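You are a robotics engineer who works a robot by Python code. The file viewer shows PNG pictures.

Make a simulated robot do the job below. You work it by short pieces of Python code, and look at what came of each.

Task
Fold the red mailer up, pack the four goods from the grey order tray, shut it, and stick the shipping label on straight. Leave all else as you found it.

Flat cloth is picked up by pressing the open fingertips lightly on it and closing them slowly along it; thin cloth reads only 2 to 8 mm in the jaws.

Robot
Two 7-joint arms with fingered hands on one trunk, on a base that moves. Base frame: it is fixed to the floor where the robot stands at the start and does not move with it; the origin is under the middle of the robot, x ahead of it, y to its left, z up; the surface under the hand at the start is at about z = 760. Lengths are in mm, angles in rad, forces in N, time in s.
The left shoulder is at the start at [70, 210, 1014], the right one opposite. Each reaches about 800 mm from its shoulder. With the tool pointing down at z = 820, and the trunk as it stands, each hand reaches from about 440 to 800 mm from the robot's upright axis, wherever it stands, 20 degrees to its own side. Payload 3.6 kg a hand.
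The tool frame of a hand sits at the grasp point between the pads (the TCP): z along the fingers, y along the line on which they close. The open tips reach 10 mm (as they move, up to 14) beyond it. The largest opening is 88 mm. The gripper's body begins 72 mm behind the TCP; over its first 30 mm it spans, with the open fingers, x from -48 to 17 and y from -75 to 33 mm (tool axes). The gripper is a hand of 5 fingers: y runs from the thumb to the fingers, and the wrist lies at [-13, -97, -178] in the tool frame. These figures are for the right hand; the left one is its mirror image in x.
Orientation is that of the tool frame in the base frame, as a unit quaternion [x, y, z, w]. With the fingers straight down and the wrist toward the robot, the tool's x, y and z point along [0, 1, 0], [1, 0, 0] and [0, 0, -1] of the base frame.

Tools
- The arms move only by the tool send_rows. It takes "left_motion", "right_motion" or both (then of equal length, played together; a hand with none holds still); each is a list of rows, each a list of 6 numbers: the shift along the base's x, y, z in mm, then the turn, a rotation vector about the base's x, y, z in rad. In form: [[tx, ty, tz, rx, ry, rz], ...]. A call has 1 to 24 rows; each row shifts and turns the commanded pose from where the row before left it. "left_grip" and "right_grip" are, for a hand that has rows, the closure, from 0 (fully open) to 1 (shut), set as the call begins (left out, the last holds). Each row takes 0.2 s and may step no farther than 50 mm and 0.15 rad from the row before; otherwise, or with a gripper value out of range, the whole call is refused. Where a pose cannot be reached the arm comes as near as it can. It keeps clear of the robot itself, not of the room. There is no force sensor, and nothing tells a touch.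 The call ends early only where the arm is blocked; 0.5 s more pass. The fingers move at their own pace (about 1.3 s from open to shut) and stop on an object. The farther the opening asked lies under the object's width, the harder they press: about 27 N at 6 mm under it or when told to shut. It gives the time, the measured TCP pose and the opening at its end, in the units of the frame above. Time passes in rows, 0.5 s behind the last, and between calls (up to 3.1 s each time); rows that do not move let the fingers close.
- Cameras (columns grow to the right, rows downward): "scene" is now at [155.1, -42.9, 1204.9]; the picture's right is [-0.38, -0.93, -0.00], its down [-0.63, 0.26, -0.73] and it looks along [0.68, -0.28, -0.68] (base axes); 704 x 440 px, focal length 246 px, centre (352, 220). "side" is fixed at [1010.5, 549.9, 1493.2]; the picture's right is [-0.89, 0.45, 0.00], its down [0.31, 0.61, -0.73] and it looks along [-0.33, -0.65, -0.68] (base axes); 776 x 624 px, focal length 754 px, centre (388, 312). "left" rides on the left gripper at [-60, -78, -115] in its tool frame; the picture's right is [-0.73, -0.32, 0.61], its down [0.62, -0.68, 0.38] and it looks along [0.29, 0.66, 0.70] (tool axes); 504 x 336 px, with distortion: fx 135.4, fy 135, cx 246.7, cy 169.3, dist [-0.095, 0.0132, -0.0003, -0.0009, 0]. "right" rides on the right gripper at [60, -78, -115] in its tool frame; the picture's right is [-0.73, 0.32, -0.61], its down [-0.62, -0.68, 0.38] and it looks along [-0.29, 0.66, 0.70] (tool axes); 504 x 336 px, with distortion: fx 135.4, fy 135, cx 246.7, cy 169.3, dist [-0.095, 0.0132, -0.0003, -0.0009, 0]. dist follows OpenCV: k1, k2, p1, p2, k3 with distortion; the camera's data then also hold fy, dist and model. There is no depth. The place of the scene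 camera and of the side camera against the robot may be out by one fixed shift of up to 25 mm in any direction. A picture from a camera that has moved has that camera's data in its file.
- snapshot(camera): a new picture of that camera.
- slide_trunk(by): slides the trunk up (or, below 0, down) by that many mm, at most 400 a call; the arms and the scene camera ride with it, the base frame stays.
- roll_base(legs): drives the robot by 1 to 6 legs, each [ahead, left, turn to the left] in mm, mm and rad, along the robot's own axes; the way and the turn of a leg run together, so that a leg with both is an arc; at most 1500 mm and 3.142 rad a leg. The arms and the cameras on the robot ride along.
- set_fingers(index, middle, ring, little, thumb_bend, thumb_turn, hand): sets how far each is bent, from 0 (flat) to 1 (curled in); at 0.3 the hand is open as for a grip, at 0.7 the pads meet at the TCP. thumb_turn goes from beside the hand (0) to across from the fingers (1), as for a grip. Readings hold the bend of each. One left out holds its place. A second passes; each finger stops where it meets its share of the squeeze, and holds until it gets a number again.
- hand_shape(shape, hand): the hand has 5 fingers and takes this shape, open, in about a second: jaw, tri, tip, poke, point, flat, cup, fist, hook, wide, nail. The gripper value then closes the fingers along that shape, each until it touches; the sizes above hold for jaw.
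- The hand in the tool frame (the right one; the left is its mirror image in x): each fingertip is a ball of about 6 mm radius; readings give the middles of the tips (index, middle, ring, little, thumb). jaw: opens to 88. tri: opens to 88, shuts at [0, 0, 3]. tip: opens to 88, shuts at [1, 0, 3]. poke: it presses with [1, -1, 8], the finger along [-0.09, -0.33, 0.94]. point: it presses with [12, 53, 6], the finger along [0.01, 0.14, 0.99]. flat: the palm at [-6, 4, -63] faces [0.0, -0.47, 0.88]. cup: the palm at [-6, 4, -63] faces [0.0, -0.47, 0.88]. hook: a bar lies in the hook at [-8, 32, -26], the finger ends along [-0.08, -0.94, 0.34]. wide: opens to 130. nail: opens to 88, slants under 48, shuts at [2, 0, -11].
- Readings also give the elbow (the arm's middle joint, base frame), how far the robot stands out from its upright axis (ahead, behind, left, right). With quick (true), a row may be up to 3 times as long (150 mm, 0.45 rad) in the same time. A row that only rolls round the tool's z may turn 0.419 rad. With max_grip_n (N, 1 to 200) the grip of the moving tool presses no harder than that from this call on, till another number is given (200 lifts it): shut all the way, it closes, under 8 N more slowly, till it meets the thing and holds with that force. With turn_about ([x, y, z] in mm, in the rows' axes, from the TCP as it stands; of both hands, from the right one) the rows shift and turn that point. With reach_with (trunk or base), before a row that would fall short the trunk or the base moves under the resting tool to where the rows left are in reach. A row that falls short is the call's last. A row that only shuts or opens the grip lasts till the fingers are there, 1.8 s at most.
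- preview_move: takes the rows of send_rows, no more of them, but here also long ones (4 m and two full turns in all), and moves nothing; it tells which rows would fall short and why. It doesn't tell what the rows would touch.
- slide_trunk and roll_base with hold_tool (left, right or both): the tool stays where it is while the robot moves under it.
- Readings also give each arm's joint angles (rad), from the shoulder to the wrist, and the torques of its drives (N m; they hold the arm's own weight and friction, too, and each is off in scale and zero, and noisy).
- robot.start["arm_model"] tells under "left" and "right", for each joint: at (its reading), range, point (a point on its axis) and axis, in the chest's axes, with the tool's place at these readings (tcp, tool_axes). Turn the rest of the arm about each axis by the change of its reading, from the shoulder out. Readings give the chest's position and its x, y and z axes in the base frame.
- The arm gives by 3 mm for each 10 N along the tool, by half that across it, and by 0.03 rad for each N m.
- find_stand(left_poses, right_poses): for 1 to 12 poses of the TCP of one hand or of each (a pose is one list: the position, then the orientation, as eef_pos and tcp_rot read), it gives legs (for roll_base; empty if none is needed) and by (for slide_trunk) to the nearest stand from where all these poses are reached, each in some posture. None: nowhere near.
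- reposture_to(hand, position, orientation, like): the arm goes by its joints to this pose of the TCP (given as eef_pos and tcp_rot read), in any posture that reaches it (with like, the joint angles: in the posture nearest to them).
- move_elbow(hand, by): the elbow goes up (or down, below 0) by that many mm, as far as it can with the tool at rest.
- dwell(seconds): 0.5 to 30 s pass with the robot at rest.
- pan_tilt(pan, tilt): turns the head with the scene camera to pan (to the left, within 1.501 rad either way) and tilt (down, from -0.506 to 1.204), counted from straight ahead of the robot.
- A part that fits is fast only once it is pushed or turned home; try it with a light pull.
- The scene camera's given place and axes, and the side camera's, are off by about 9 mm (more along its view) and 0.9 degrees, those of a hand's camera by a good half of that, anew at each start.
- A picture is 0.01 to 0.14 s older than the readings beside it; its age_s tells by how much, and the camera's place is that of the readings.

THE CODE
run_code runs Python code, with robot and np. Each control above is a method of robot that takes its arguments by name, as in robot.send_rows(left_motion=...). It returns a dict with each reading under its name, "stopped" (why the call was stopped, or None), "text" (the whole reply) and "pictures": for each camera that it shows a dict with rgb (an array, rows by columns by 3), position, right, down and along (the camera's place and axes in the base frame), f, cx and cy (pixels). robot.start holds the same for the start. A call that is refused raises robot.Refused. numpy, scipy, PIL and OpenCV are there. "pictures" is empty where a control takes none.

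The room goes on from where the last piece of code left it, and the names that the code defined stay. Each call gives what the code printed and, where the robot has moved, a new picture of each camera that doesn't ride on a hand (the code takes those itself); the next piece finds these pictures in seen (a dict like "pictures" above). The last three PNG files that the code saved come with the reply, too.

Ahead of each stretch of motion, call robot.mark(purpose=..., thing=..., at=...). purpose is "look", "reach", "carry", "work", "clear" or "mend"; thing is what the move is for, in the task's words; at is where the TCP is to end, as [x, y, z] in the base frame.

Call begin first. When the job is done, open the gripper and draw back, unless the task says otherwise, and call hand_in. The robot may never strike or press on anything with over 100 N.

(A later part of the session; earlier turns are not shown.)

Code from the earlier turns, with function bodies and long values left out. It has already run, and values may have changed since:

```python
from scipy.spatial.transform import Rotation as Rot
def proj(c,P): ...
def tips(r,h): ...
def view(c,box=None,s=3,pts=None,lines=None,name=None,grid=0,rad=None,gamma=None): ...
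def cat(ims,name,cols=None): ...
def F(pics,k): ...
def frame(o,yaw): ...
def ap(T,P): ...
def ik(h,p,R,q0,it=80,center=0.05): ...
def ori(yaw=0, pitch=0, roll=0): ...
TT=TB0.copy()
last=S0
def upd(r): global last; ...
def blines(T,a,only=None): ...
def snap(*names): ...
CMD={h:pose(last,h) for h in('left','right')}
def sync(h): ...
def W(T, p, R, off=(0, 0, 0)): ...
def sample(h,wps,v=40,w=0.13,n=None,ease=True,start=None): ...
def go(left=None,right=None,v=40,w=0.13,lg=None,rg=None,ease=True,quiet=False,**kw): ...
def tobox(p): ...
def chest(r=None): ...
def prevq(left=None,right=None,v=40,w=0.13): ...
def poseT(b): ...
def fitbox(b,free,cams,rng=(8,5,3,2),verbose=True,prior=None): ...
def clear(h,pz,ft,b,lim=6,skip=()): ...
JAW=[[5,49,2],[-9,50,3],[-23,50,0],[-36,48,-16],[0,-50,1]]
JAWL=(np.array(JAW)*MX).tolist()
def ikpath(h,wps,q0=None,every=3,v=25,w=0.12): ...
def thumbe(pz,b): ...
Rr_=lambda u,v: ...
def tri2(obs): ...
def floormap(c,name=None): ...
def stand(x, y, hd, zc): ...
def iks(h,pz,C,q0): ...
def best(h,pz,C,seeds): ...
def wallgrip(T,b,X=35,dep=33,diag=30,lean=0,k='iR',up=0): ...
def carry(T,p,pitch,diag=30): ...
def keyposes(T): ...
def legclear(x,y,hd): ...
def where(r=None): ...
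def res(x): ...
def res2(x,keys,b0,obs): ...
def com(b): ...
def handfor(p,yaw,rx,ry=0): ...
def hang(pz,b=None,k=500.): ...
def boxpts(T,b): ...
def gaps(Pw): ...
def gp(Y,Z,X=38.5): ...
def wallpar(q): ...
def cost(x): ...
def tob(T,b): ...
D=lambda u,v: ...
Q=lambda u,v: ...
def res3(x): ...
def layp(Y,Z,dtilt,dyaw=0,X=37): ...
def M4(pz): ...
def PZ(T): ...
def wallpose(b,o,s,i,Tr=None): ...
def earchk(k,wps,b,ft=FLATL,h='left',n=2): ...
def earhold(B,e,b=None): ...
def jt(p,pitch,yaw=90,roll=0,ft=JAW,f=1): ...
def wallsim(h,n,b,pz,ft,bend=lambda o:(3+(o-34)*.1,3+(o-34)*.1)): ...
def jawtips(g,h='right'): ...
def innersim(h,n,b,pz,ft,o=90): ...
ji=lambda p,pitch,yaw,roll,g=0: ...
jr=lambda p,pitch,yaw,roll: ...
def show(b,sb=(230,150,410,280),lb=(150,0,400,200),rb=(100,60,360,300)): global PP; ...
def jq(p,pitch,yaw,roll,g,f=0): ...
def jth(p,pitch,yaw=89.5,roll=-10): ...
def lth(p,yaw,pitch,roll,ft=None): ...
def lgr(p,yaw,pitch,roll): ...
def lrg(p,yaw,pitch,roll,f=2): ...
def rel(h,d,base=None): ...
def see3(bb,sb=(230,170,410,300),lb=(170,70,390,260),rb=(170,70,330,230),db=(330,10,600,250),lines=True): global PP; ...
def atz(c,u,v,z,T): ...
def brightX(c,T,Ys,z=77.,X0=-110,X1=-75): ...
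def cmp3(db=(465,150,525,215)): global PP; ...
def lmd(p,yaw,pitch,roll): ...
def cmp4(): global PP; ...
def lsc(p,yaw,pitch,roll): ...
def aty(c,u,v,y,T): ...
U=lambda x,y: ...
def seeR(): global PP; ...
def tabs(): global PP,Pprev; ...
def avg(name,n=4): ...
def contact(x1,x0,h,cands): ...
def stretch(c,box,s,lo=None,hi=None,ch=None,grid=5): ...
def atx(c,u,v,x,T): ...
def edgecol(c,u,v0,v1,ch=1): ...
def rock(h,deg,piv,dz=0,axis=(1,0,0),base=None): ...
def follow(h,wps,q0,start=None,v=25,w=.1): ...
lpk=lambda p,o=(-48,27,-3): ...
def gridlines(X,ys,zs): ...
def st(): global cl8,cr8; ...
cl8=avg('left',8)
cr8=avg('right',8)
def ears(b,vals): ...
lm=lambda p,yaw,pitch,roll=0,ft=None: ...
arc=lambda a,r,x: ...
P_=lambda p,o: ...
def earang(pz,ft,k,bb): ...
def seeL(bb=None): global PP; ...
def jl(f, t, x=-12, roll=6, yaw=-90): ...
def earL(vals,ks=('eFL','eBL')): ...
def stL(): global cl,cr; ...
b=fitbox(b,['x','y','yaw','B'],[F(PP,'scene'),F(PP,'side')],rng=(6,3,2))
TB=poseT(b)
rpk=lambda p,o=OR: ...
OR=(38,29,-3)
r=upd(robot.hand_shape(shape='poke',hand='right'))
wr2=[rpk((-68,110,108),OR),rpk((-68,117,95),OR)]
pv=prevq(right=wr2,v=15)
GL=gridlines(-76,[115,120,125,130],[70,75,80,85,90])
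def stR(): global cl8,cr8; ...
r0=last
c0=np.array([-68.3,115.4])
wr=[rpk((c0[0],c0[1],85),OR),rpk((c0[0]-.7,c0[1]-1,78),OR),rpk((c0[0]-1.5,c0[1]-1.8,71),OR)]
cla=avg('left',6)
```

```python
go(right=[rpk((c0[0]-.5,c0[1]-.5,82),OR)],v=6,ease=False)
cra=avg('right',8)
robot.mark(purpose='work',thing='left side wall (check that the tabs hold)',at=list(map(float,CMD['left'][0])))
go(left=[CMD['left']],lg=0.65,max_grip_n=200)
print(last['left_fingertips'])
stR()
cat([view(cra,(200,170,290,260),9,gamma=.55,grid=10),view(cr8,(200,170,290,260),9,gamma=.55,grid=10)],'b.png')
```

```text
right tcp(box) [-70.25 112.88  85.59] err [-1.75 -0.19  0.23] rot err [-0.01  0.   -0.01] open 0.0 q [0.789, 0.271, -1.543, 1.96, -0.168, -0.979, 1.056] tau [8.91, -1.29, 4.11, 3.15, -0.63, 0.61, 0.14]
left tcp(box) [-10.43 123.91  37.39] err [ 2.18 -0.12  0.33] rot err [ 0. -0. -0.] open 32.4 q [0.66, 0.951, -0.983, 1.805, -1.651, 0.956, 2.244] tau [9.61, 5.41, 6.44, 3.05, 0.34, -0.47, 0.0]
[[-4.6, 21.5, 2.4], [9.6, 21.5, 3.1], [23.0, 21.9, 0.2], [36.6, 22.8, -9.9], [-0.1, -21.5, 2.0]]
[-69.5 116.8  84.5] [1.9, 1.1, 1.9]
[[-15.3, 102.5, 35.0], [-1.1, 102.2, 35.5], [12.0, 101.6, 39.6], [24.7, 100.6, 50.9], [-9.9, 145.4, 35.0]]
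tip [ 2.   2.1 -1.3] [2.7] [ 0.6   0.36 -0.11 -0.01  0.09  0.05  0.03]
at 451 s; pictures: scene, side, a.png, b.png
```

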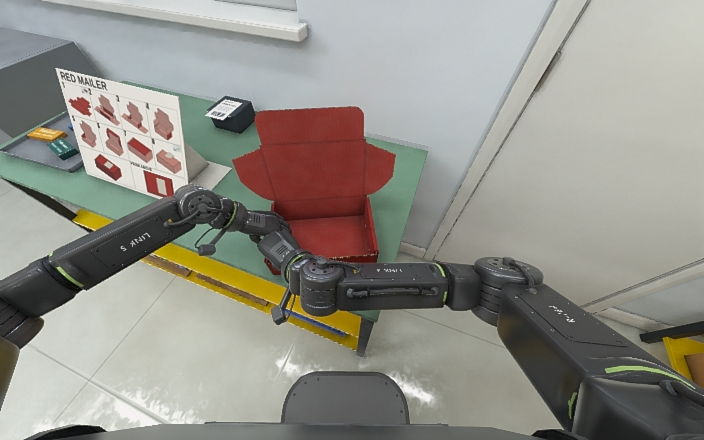

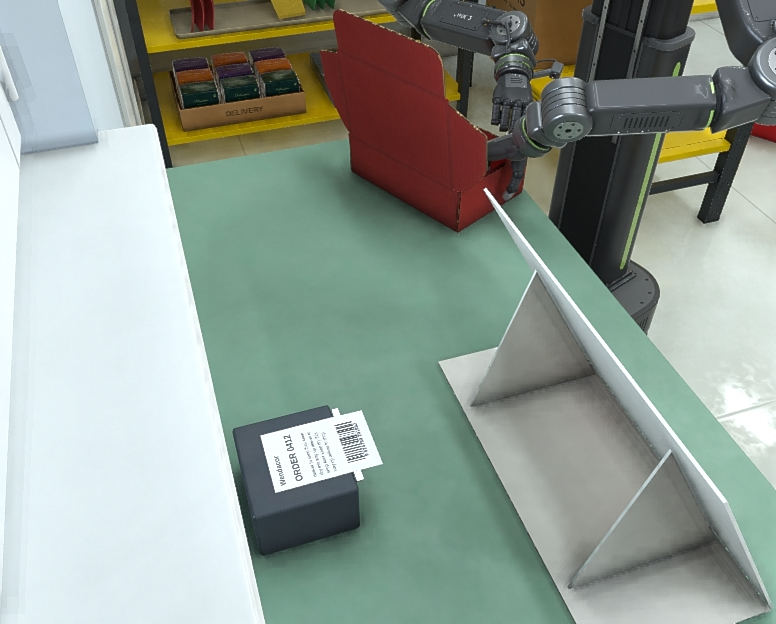

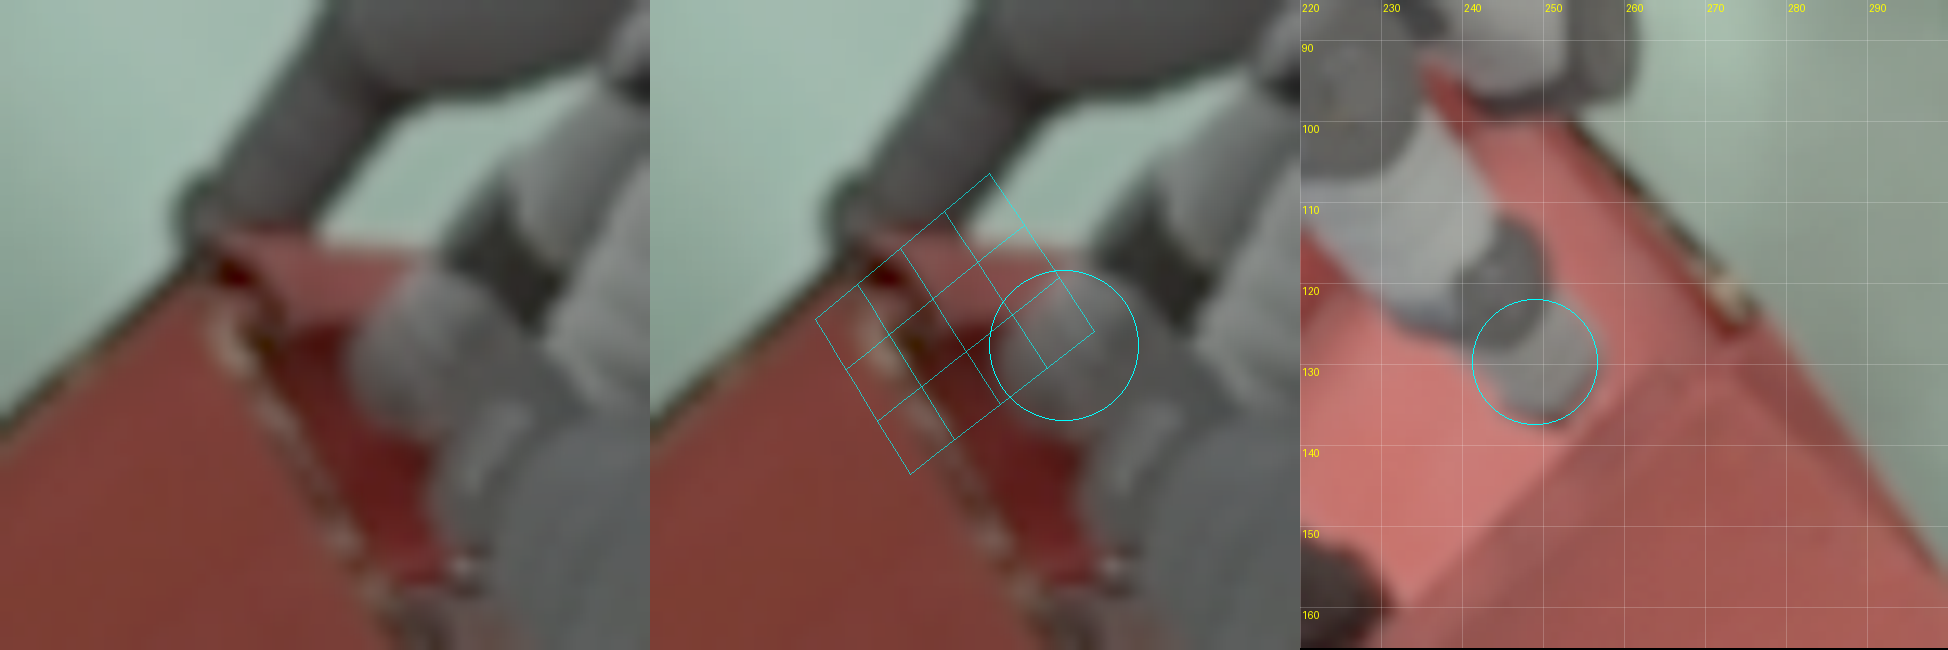

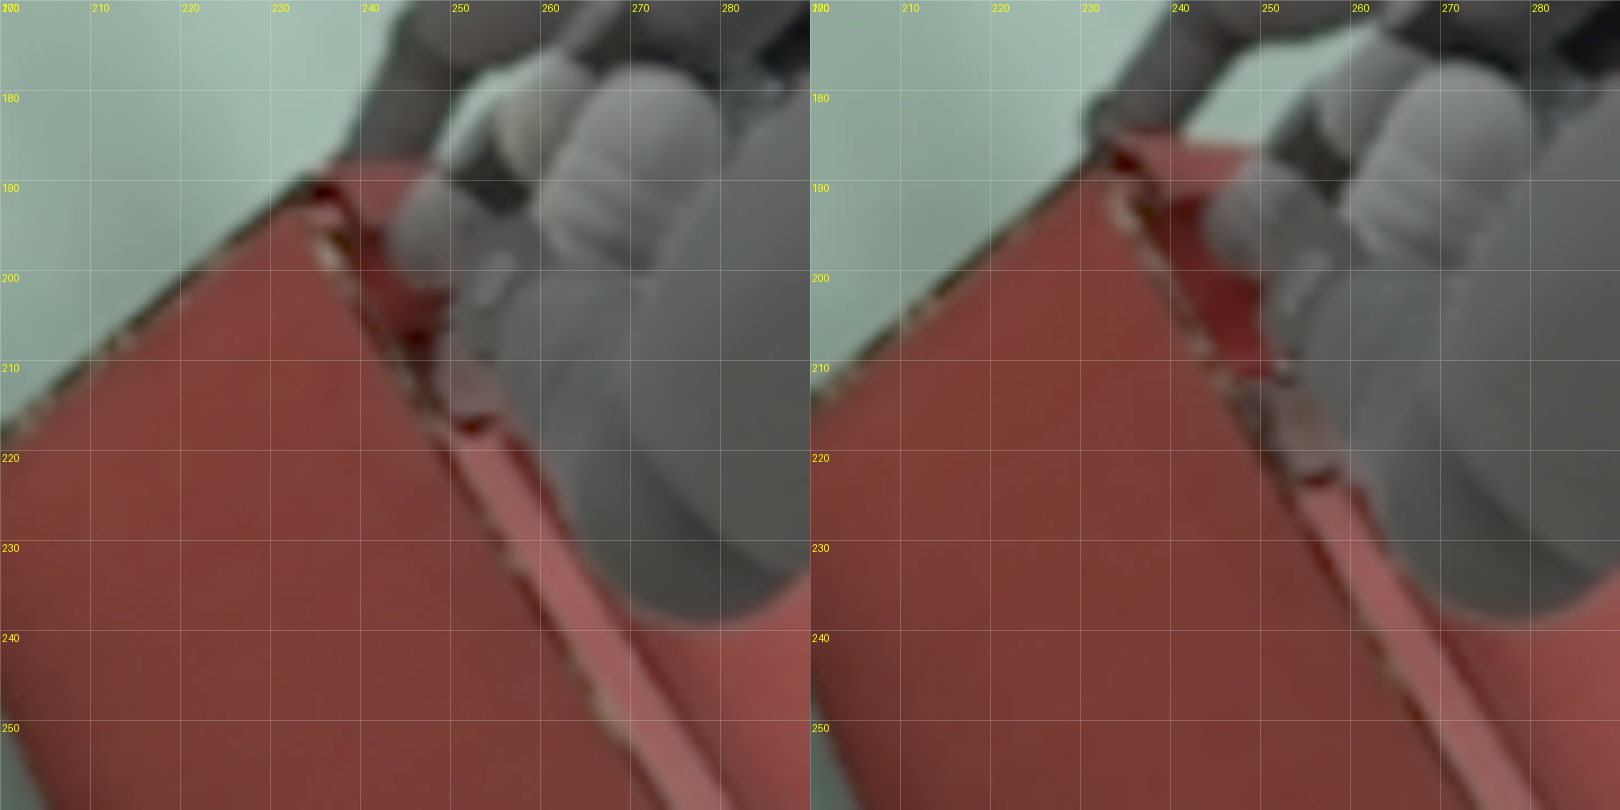

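```python
wr=[rpk((-72,110,112),OR),W(TB,(-40,-20,150),ori(36,14,0))]
robot.mark(purpose='clear',thing='left side wall',at=list(map(float,wr[-1][0])))
go(right=wr,v=35)
PP=snap('scene','side','left','right'); b.update(yaw=32,x=-47,sL=90,iL=90); b=fitbox(b,['x','y','yaw','B'],[F(PP,'scene'),F(PP,'side')],rng=(10,6,3,2)); TB=poseT(b)
cr=avg('right',10); cs=avg('scene',6); L=blines(TB,b)
print(np.round(tobox(tips(last,'left')),1).tolist())
cat([view(cr,(140,60,290,210),6,gamma=.55,grid=10),view(cs,(245,190,325,280),10,gamma=.6,grid=10)],'a.png')
cat([view(cr,(140,60,290,210),6,gamma=.55,lines=L),view(cs,(245,190,325,280),10,gamma=.6,lines=L)],'b.png')
```

```text
right tcp(box) [-39.58 -17.27 149.99] err [ 0.42  2.73 -0.01] rot err [-0.01  0.   -0.  ] open 0.0 q [1.105, 0.604, -1.424, 2.147, 0.55, -1.025, 0.862] tau [10.04, 2.27, 4.9, 1.69, -0.48, 0.59, 0.03]
n [97, 81] med 0.61 {'x': (-43.8, 0.7), 'y': (-43.7, 0.9), 'yaw': (24.9, 0.2), 'B': (84.2, 0.2)}
[[-18.0, 98.4, 34.9], [-3.8, 99.0, 35.4], [9.3, 99.3, 39.5], [21.9, 99.1, 50.8], [-15.5, 141.6, 34.9]]
at 453 s; pictures: scene, side, a.png, b.png
```

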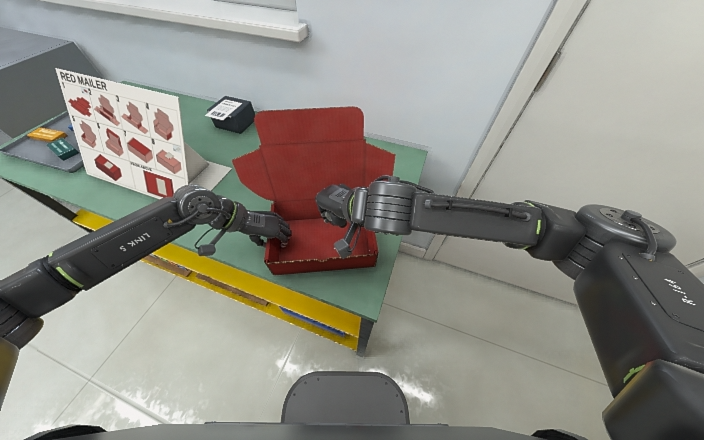

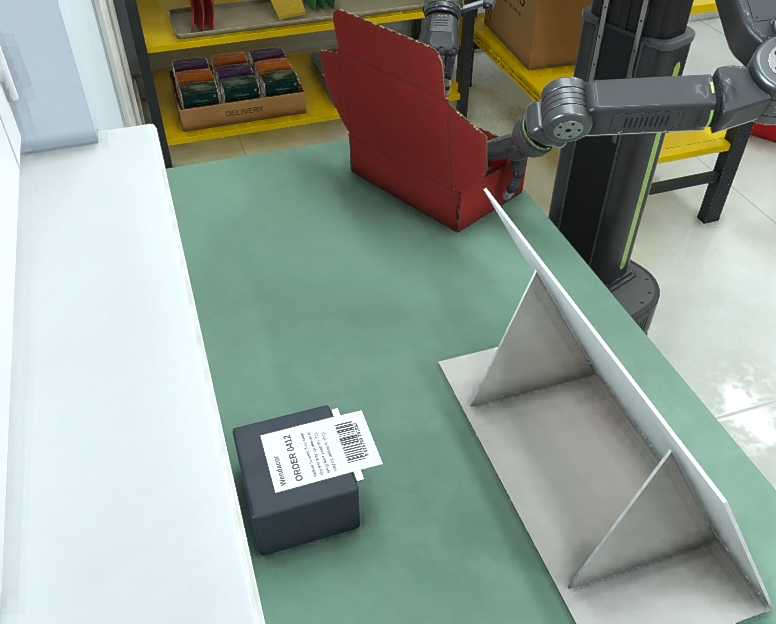

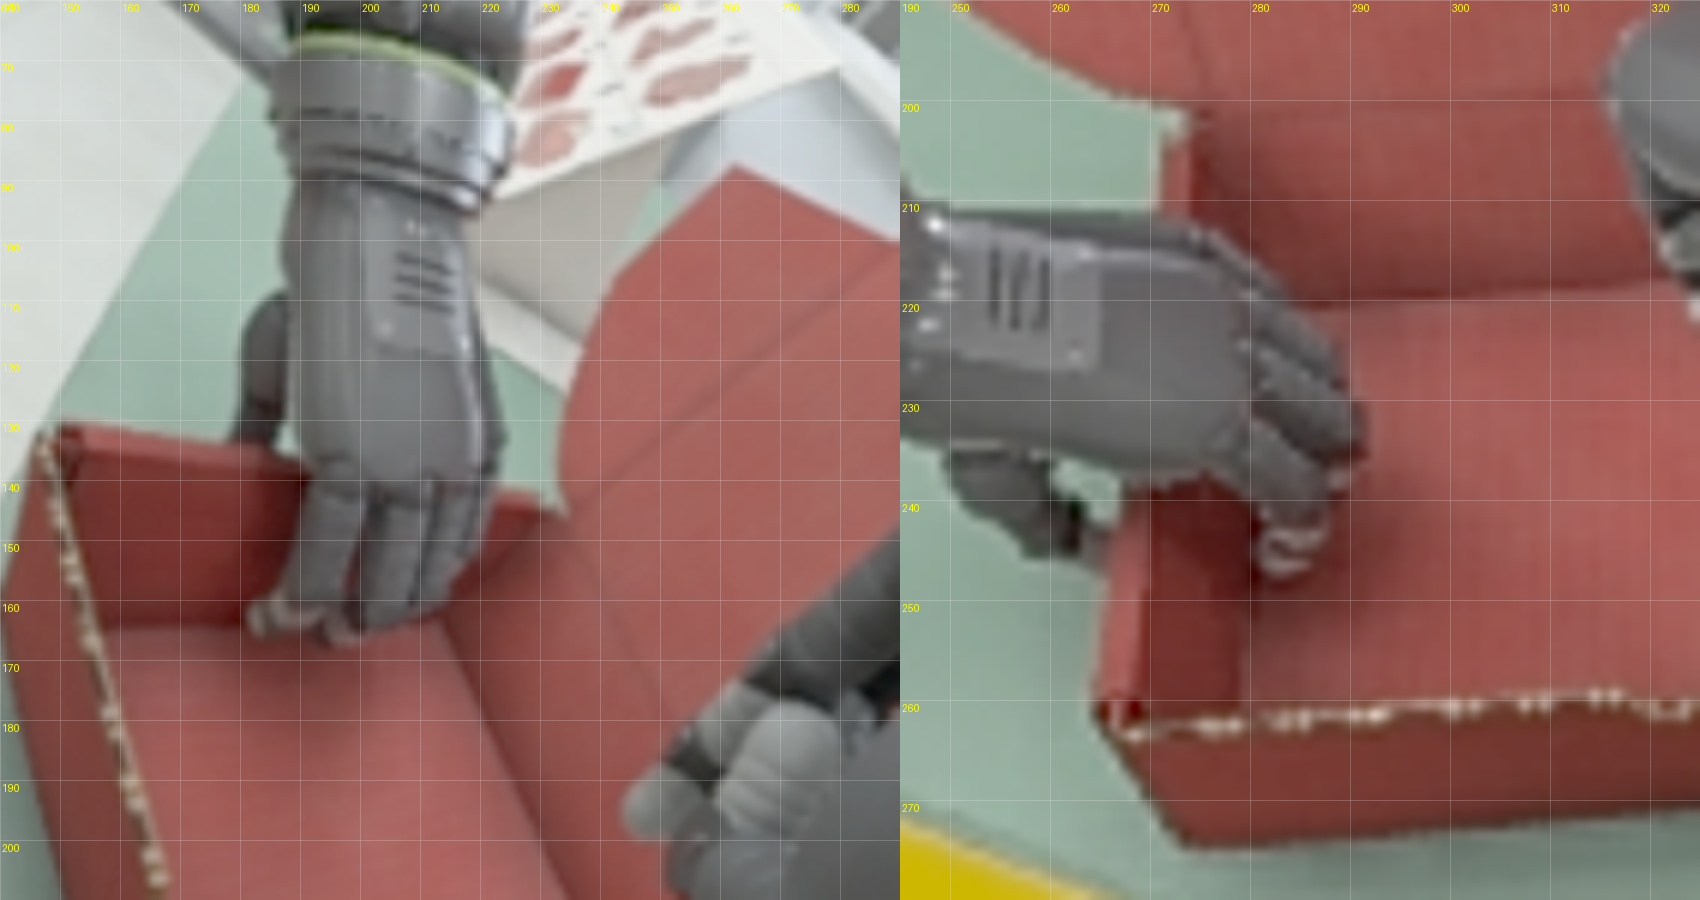

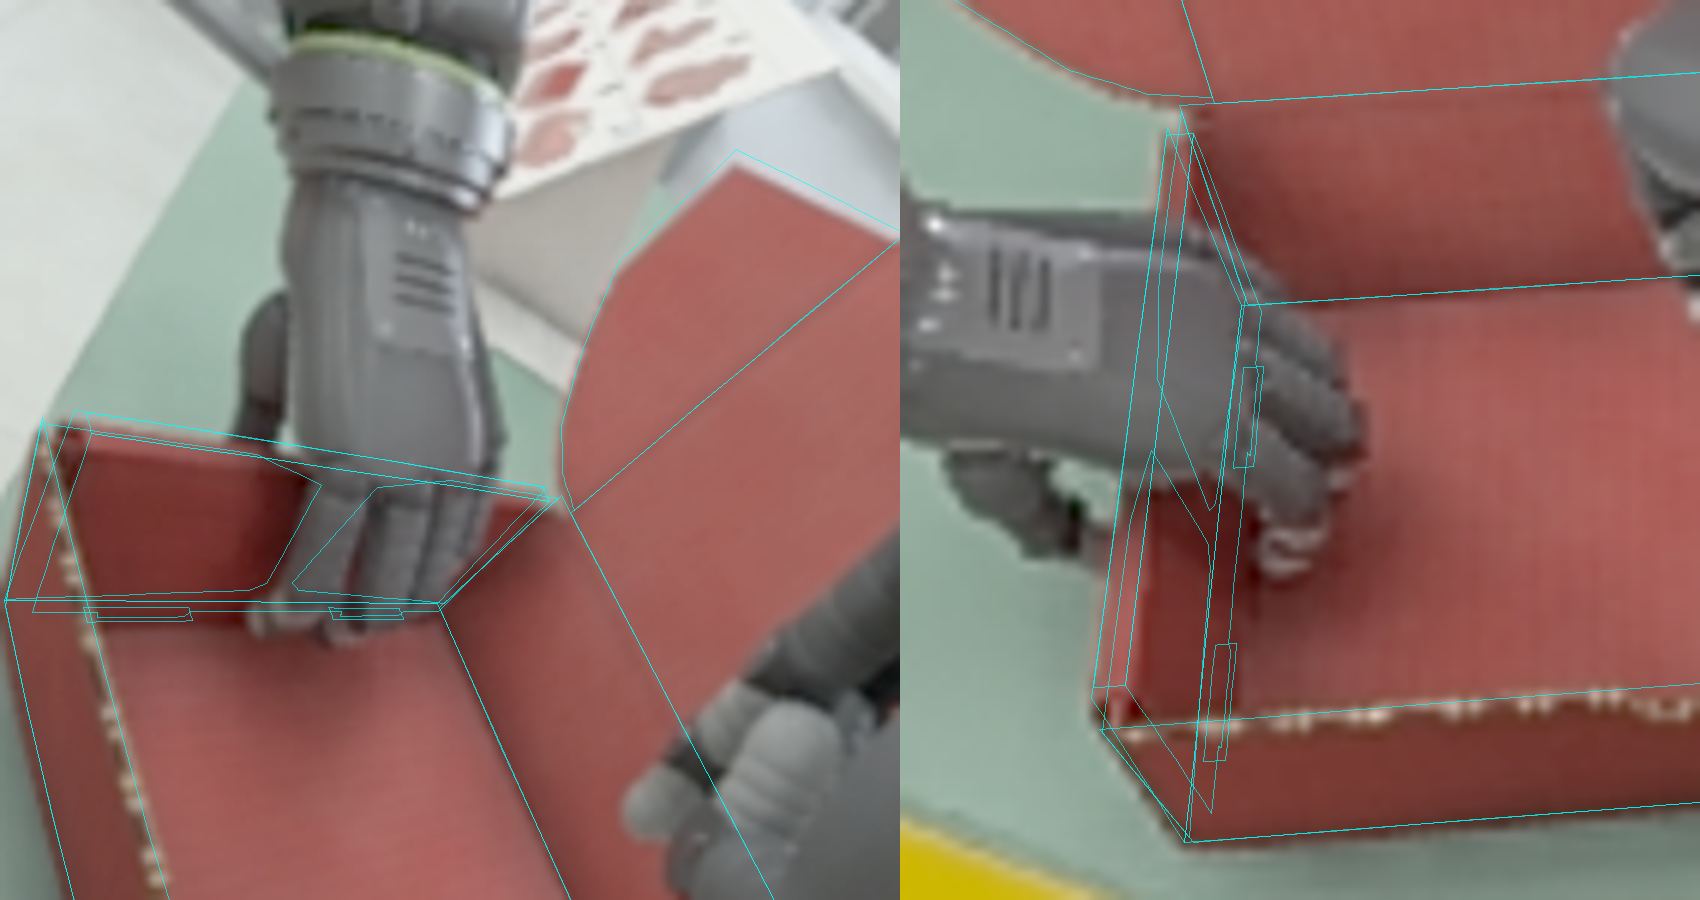

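```python
cs=avg('scene',10)
view(cs,(0,50,200,220),7,gamma=.9,grid=10,name='a.png')
for nm,(u,v,z) in {'tray near-left':(3,151,20),'tray near-right':(78,171,20),'tray far':(65,113,20),'orange':(48,135,25),'teal':(64,149,25),'blue':(72,129,20),'bench far-left':(123,82,0),'bench front':(3,178,0),'left edge':(2,141,0)}.items(): print(nm,np.round(atz(cs,u,v,z,TT)))
print(where())
```

```text
tray near-left [-101. 1125.   20.]
tray near-right [-83. 793.  20.]
tray far [ 135. 1151.   20.]
orange [  10. 1060.   25.]
teal [-25. 930.  25.]
blue [  69. 1025.   20.]
bench far-left [ 430. 1198.    0.]
bench front [-181. 1026.    0.]
left edge [ -57. 1240.    0.]
[-480.7 -261.5   19.6]
at 453 s; pictures: a.png
```

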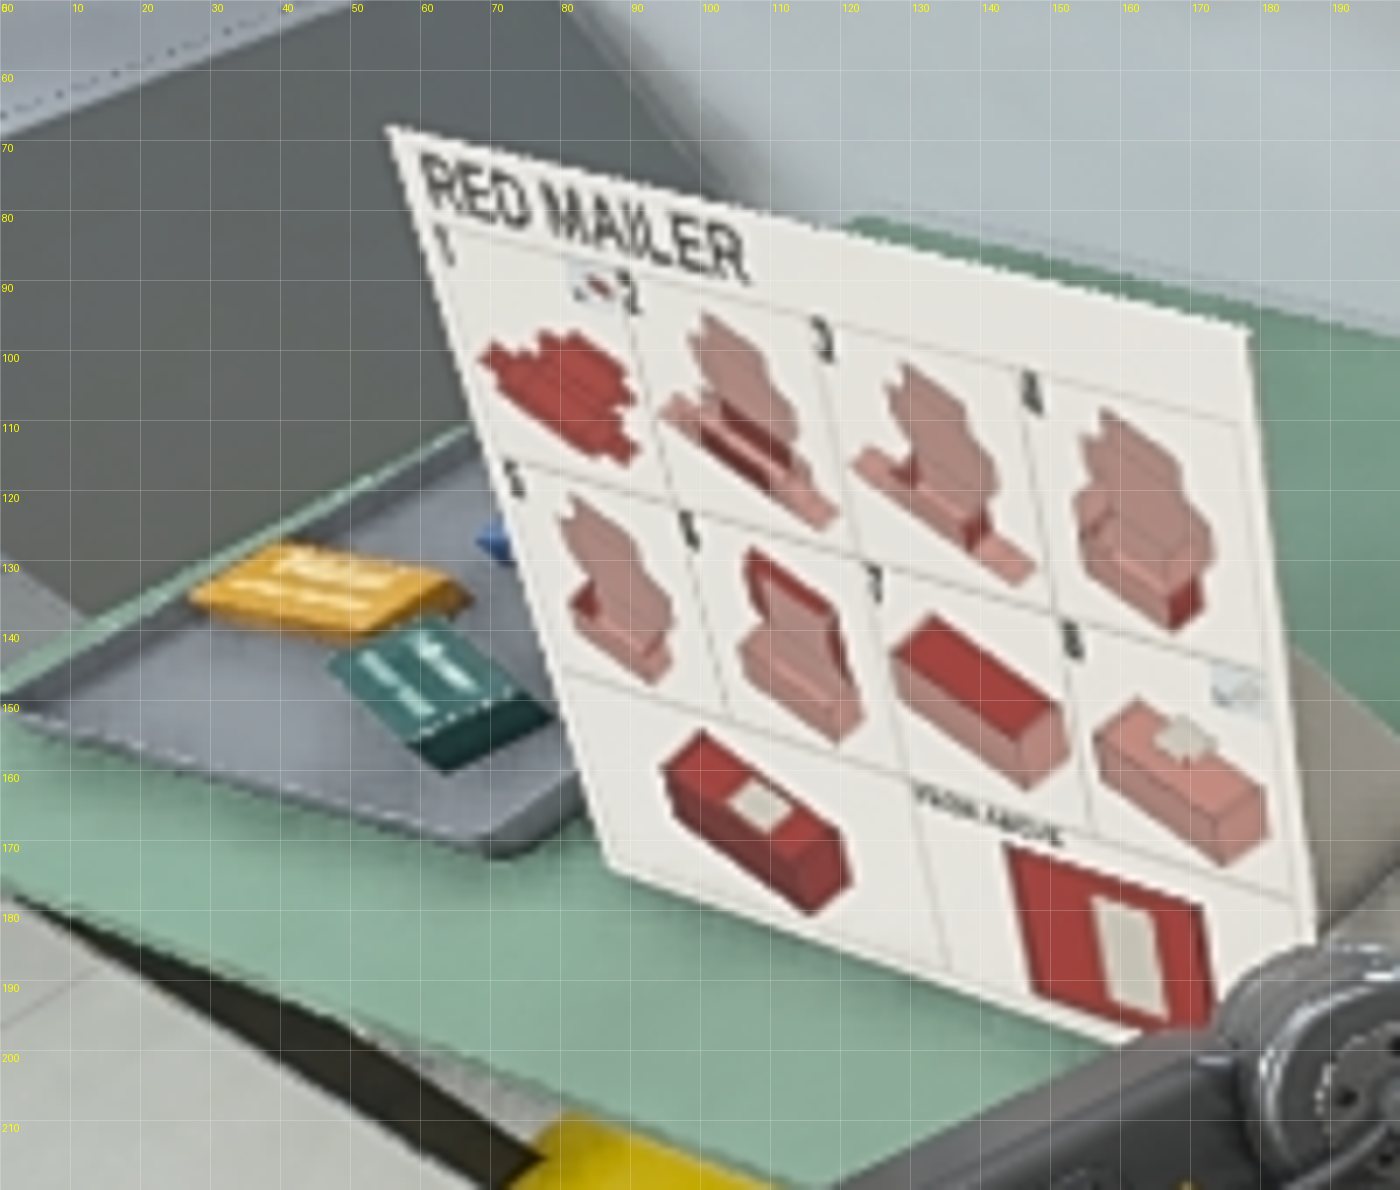

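```python
x0,y0,h0=where()
rel_=Rot.from_euler('z',-b['yaw'],degrees=True).as_matrix()[:2,:2]@np.array([x0-b['x'],y0-b['y']]); print(rel_,h0-b['yaw'])
def legpath(goal,start=None,n=8):
    x0,y0,h0=where() if start is None else start; x,y,hd=goal; th=np.radians(hd-h0)
    R0=Rot.from_euler('z',h0,degrees=True).as_matrix()[:2,:2]; d=R0.T@np.array([x-x0,y-y0])
    V=lambda t: np.array([[np.sin(t),-(1-np.cos(t))],[1-np.cos(t),np.sin(t)]])/t if abs(t)>1e-6 else np.eye(2)
    d=np.linalg.solve(V(th),d); P=[(*(np.array([x0,y0])+R0@V(th*s)@d*s),h0+np.degrees(th*s)) for s in np.linspace(0,1,n)]
    return [float(d[0]),float(d[1]),float(th)],np.array(P)
def baseclear(x,y,hd):
    c,s=np.cos(np.radians(hd)),np.sin(np.radians(hd)); o=[]
    for yy in np.arange(-238,1240,20):
        d=np.array([-178,yy])-[x,y]; u=np.abs([d[0]*c+d[1]*s,-d[0]*s+d[1]*c])-[165,115]; o.append(np.linalg.norm(np.maximum(u,0))-100)
    return min(o)
goal=(-15+rel_[0],20+rel_[1],h0-b['yaw']-2)
leg,P=legpath(goal); print(leg); print([(np.round(p).tolist(),round(baseclear(*p))) for p in P])
print(last['stands out'])
```

```text
[-487.97  -13.49] -5.31756060017841
[6.5883664154693395, 271.34390995147527, -0.46980005907821426]
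[([-481.0, -262.0, 20.0], 28), ([-492.0, -224.0, 16.0], 33), ([-500.0, -186.0, 12.0], 39), ([-506.0, -148.0, 8.0], 48), ([-509.0, -109.0, 4.0], 58), ([-510.0, -71.0, 0.0], 66), ([-508.0, -32.0, -3.0], 58), ([-503.0, 7.0, -7.0], 47)]
[506.0, 267.0, 523.0, 424.0]
at 453 s; pictures: none, as the robot has not moved
```

```python
robot.mark(purpose='carry',thing='red mailer (slide it square, away from the edge)',at=list(map(float,ap(TT,(-28,142,37)))))
go(left=[rel('left',(0,1.5,0))],lg=1.0,max_grip_n=18)
if last['left_opening']>12: go(left=[CMD['left']],lg=1.0)
print(last['left_fingertips'])
r=upd(robot.roll_base(legs=[leg])); sync('left'); sync('right'); print(where(),r['left_opening'])
b.update(x=-15,y=20,yaw=-2)
PP=snap('scene','side'); b=fitbox(b,['x','y','yaw','B'],[F(PP,'scene'),F(PP,'side')],rng=(12,8,4,2)); TB=poseT(b); L=blines(TB,b)
cat([view(F(PP,'scene'),(190,80,430,300),3.6,lines=L,gamma=.7),view(F(PP,'side'),(280,0,620,300),2.6,lines=L,gamma=.7)],'a.png')
print(np.round(tobox(tips(last,'left')),1).tolist())
```

```text
left tcp(box) [-16.11 122.12  37.49] err [0.63 0.33 0.43] rot err [ 0. -0. -0.] open 21.2 q [0.658, 0.955, -0.981, 1.803, -1.646, 0.955, 2.238] tau [9.51, 5.52, 6.35, 2.71, 0.47, -0.5, -0.09]
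left tcp(box) [-16.13 122.02  37.59] err [0.6  0.24 0.53] rot err [ 0. -0. -0.] open 6.3 q [0.658, 0.955, -0.981, 1.803, -1.646, 0.955, 2.238] tau [9.8, 5.3, 6.3, 2.69, 0.44, -0.46, -0.07]
[[-5.4, 7.1, 4.5], [9.1, 8.1, 2.9], [22.9, 8.1, 0.7], [34.6, 11.0, -9.9], [-0.3, -13.4, 2.6]]
[-503.8    3.3   -7.1] 4.9
n [96, 122] med 0.54 {'x': (-21.1, 0.5), 'y': (6.8, 0.6), 'yaw': (-3.2, 0.2), 'B': (83.8, 0.1)}
[[-22.7, 113.4, 35.8], [-3.1, 112.6, 37.2], [11.1, 113.1, 40.6], [23.4, 111.7, 52.7], [-14.6, 129.2, 36.5]]
at 458 s; pictures: scene, side, a.png
```

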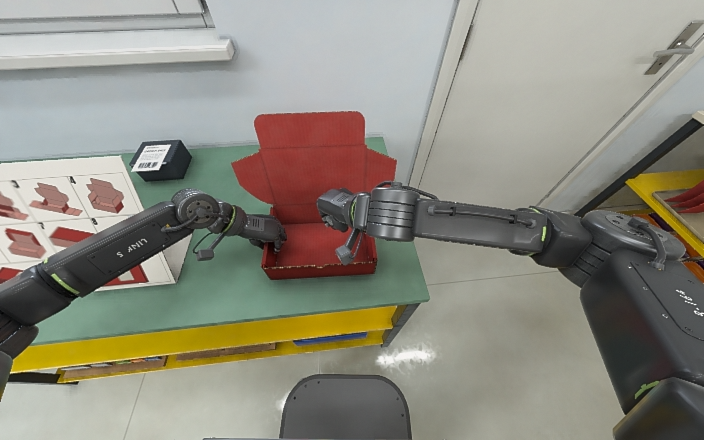

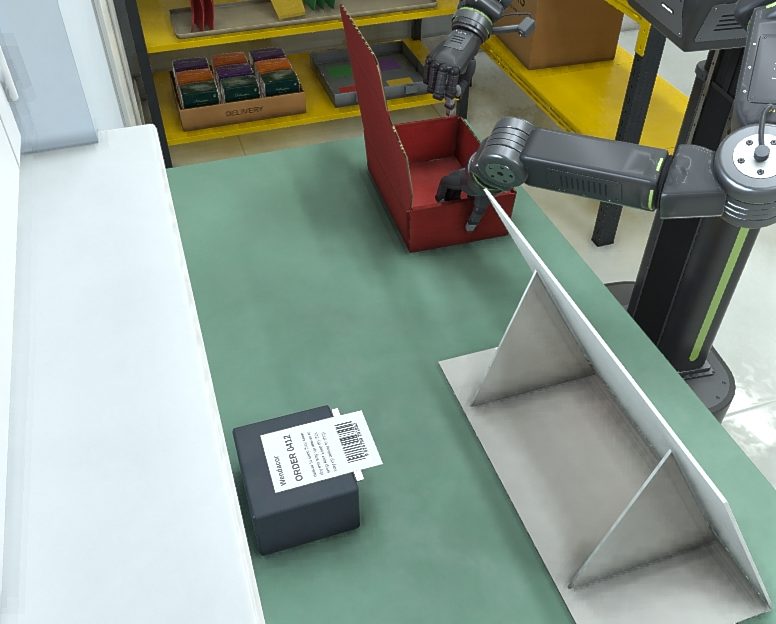

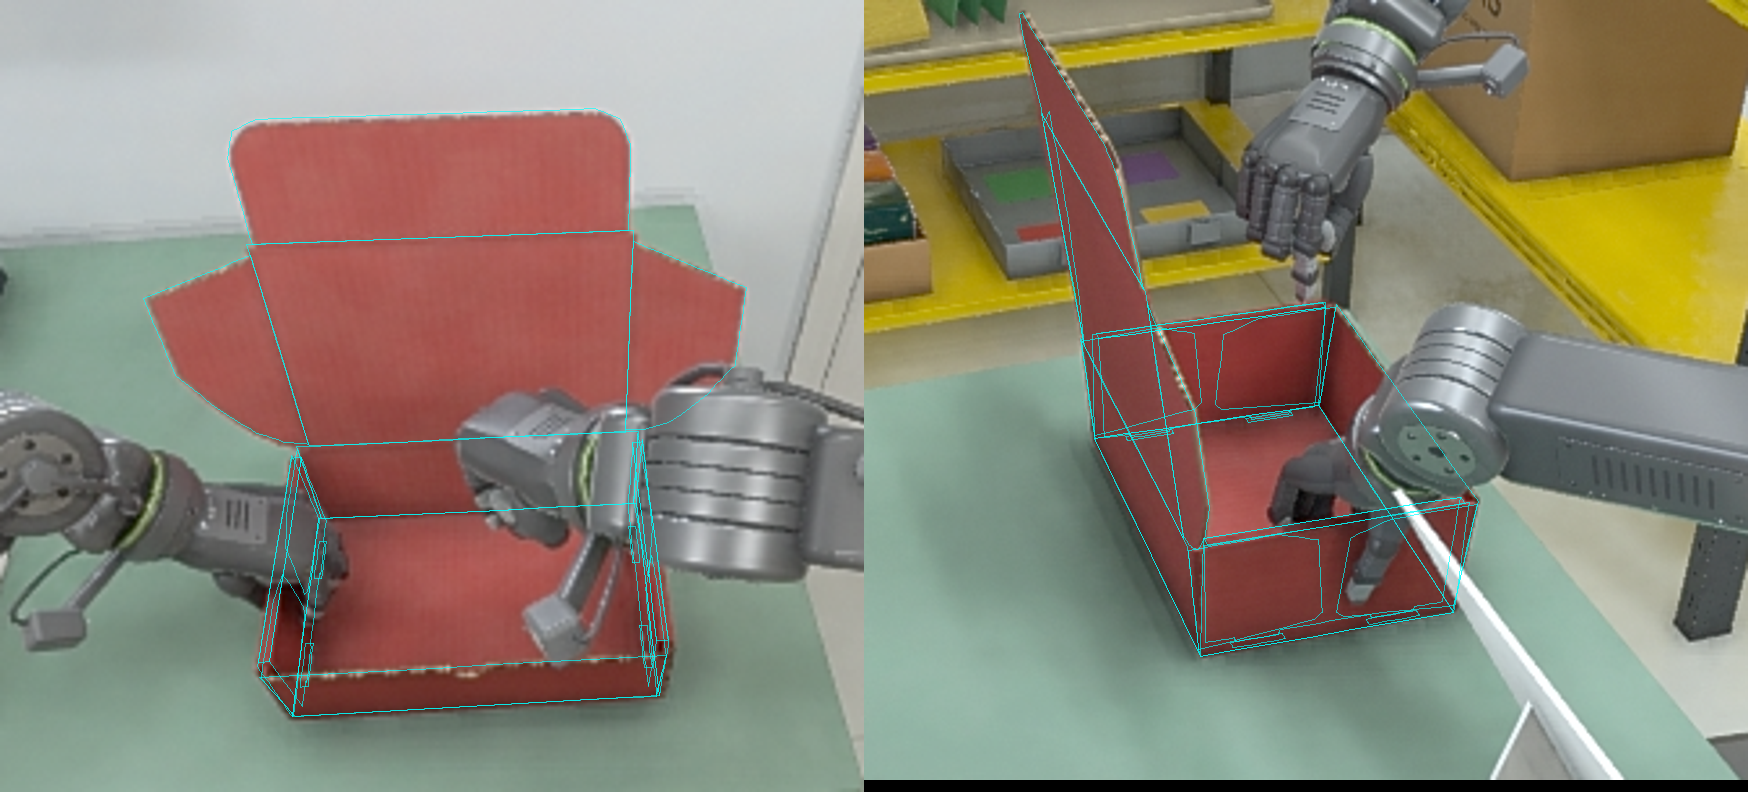

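```python
def TR(r=None):
    x,y,h=(r or last)['robot x, y, heading']; return frame((x,y,760.2),h)
RP=lambda p,o: W(TR(),np.array(p,float),ori(*o))
wl=[rel('left',(0,0,70)),RP((455,160,150),(-68,10,0)),RP((420,220,185),(-28,22,-10))]
wr=[RP((430,-120,170),(30,18,5)),RP((420,-220,185),(25,22,10))]
ikpath('left',wl,every=5); ikpath('right',wr,every=5)
print(prevq(left=wl,right=wr))
print([clear('left',pz,JAWL,b,lim=12) for pz in sample('left',wl[1:],25,.13,start=wl[0])])
print([clear('right',pz,JAW,b,lim=12) for pz in sample('right',wr,25,.13)])
view(avg('side',4),(300,25,440,120),8,gamma=.8,name='a.png')
```

```text
0 [-12. 118.  63.] ep  0 mg 0.57 [ 0.95  1.03 -1.3   1.85 -1.53  0.85  2.3 ] elb [-226.  418.  301.]
5 [-20. 104. 153.] ep  0 mg 0.29 [ 1.16  1.2  -1.4   2.07 -1.48  0.66  2.71] elb [-247.  445.  349.]
10 [-43. 151. 180.] ep  0 mg 0.00 [-0.06  0.51  0.22  2.37 -2.1   1.33  3.  ] elb [-371.  333.  134.]
11 [-48. 161. 185.] ep  1 mg 0.00 [-0.08  0.36  0.32  2.42 -2.17  1.41  3.  ] elb [-381.  294.  115.]
0 [-32. -49. 153.] ep  0 mg 0.31 [ 1.13  0.7  -1.45  2.2   0.53 -0.99  0.92] elb [-205. -430.  296.]
5 [ -57. -164.  168.] ep  0 mg 0.09 [ 0.88  1.11 -1.21  2.42  0.49 -0.89  0.98] elb [-312. -511.  307.]
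10 [ -78. -278.  185.] ep  0 mg 0.09 [ 0.49  1.6  -0.89  2.43  0.45 -0.39  1.17] elb [-423. -548.  399.]
11 rows: every row is in reach
['', '', '', '', '', '', '', '', '', '']
['', '', '', '', '', '', '', '', '', '', '', '']
at 458 s; pictures: scene, side, a.png
```

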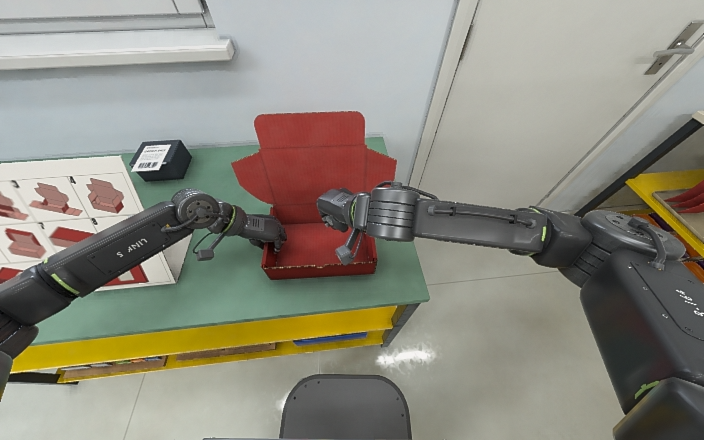

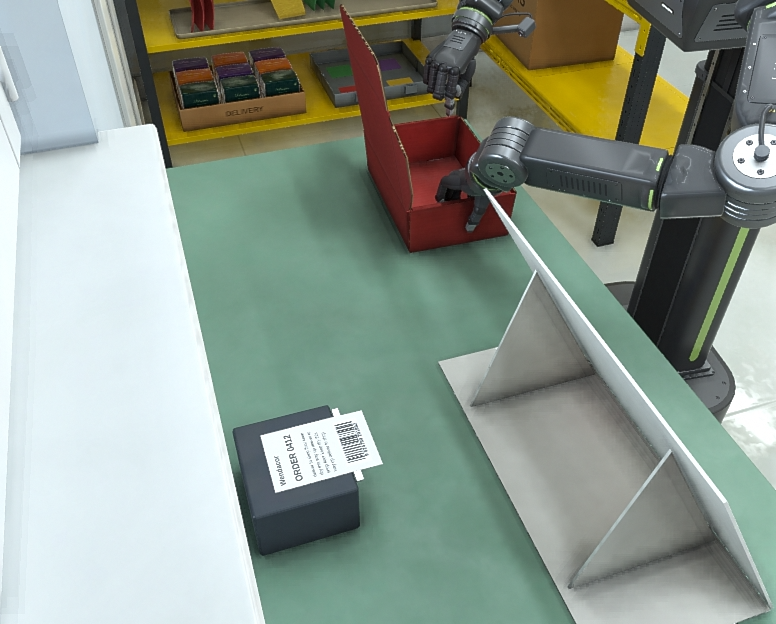

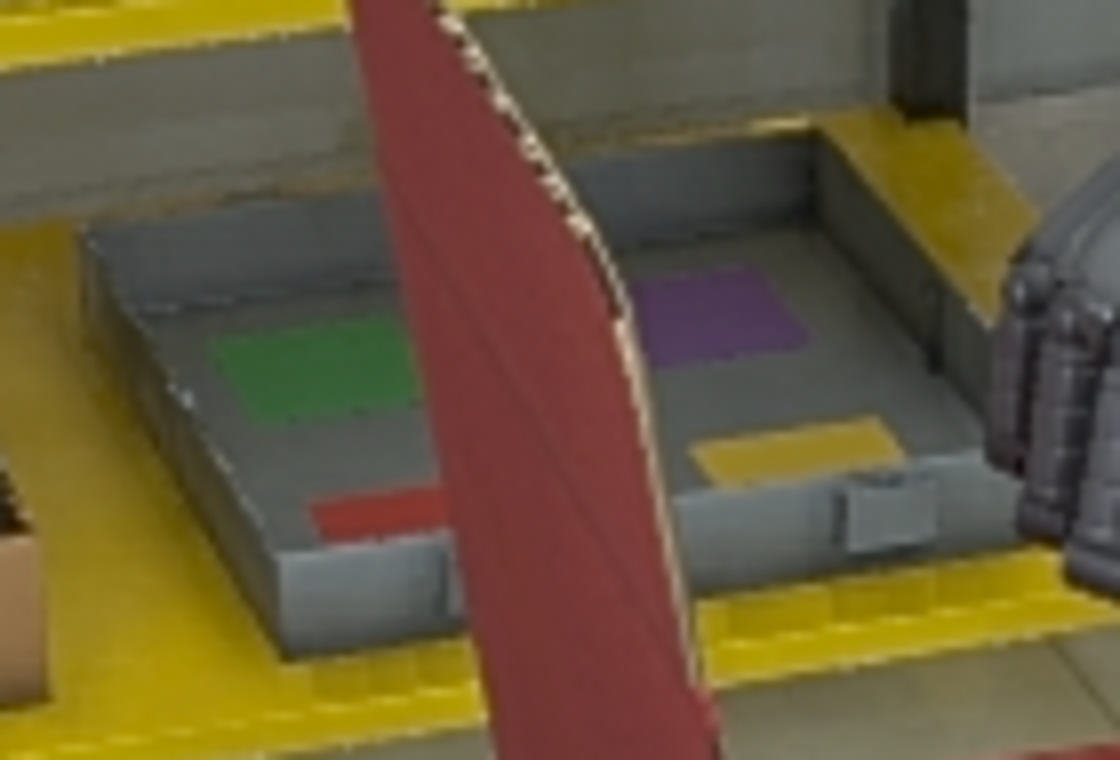

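```python
def track(h,wps,q0=None,start=None,every=4,v=8,w=.03,pr=True):
    C=chest(); Ci=np.linalg.inv(C); q=np.array(last[h+'_joint angles'] if q0 is None else q0,float); S=sample(h,wps,v,w,ease=False,start=start); worst=9; mep=0
    for i,x in enumerate(S):
        q,ep,er,mg,pts=ik(h,ap(Ci,x[0]),Ci[:3,:3]@x[1],q,it=12,center=0.0); worst=min(worst,mg); mep=max(mep,ep)
        if pr and (i%every==0 or i==len(S)-1): print(i,np.round(ap(np.linalg.inv(TR()),x[0])),f'ep{ep:3.0f} mg{mg:5.2f}',q)
    return q,round(mep,1),round(worst,2)
wl=[rel('left',(0,0,62)),RP((475,175,125),(-72,27,0)),RP((465,200,145),(-45,22,-10)),RP((455,200,160),(-22,18,-12))]
wr=[RP((455,-110,160),(32,16,4)),RP((455,-190,160),(22,18,12))]
print(track('left',wl,every=8)); print(track('right',wr,every=10))
print(prevq(left=wl,right=wr))
print([clear('left',pz,JAWL,b,lim=12) for pz in sample('left',wl[1:],25,.13,start=wl[0])])
```

```text
0 [458. 180.  46.] ep  0 mg 0.44 [ 0.68  0.96 -0.98  1.82 -1.65  0.97  2.27]
8 [460. 180. 102.] ep  0 mg 0.37 [ 0.74  1.01 -0.93  1.9  -1.58  1.04  2.34]
16 [467. 177. 114.] ep  0 mg 0.52 [ 0.63  1.04 -0.83  1.86 -1.35  0.89  2.2 ]
24 [475. 176. 125.] ep  0 mg 0.62 [ 0.5   1.04 -0.71  1.82 -1.12  0.79  2.04]
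32 [470. 187. 135.] ep  0 mg 0.57 [ 0.48  1.17 -0.75  1.95 -1.24  0.59  2.37]
40 [465. 199. 144.] ep  0 mg 0.12 [ 0.52  1.28 -0.83  2.07 -1.54  0.44  2.88]
48 [459. 200. 153.] ep  0 mg 0.00 [ 0.02  0.47  0.12  2.22 -2.16  1.27  3.  ]
54 [455. 200. 160.] ep  7 mg 0.00 [ 0.    0.22  0.21  2.31 -2.4   1.41  3.  ]
(array([ 0.  ,  0.22,  0.21,  2.31, -2.4 ,  1.41,  3.  ]), np.float64(7.3), np.float64(0.0))
0 [453.  27. 151.] ep  0 mg 0.36 [ 1.1   0.64 -1.42  2.16  0.56 -1.01  0.86]
10 [454. -51. 156.] ep  0 mg 0.24 [ 1.05  0.9  -1.37  2.28  0.55 -0.93  0.91]
20 [ 455. -128.  160.] ep  0 mg 0.18 [ 0.99  1.16 -1.32  2.33  0.56 -0.77  0.98]
28 [ 455. -190.  160.] ep  0 mg 0.20 [ 0.92  1.37 -1.29  2.32  0.55 -0.57  1.11]
(array([ 0.92,  1.37, -1.29,  2.32,  0.55, -0.57,  1.11]), np.float64(0.0), np.float64(0.18))
14 rows: every row is in reach
['', '', '', '', 'board:wristj 20', 'board:wristj 18', 'board:wristj 17', 'board:wristj 18', '', '', '', '']
at 458 s; pictures: scene, side
```

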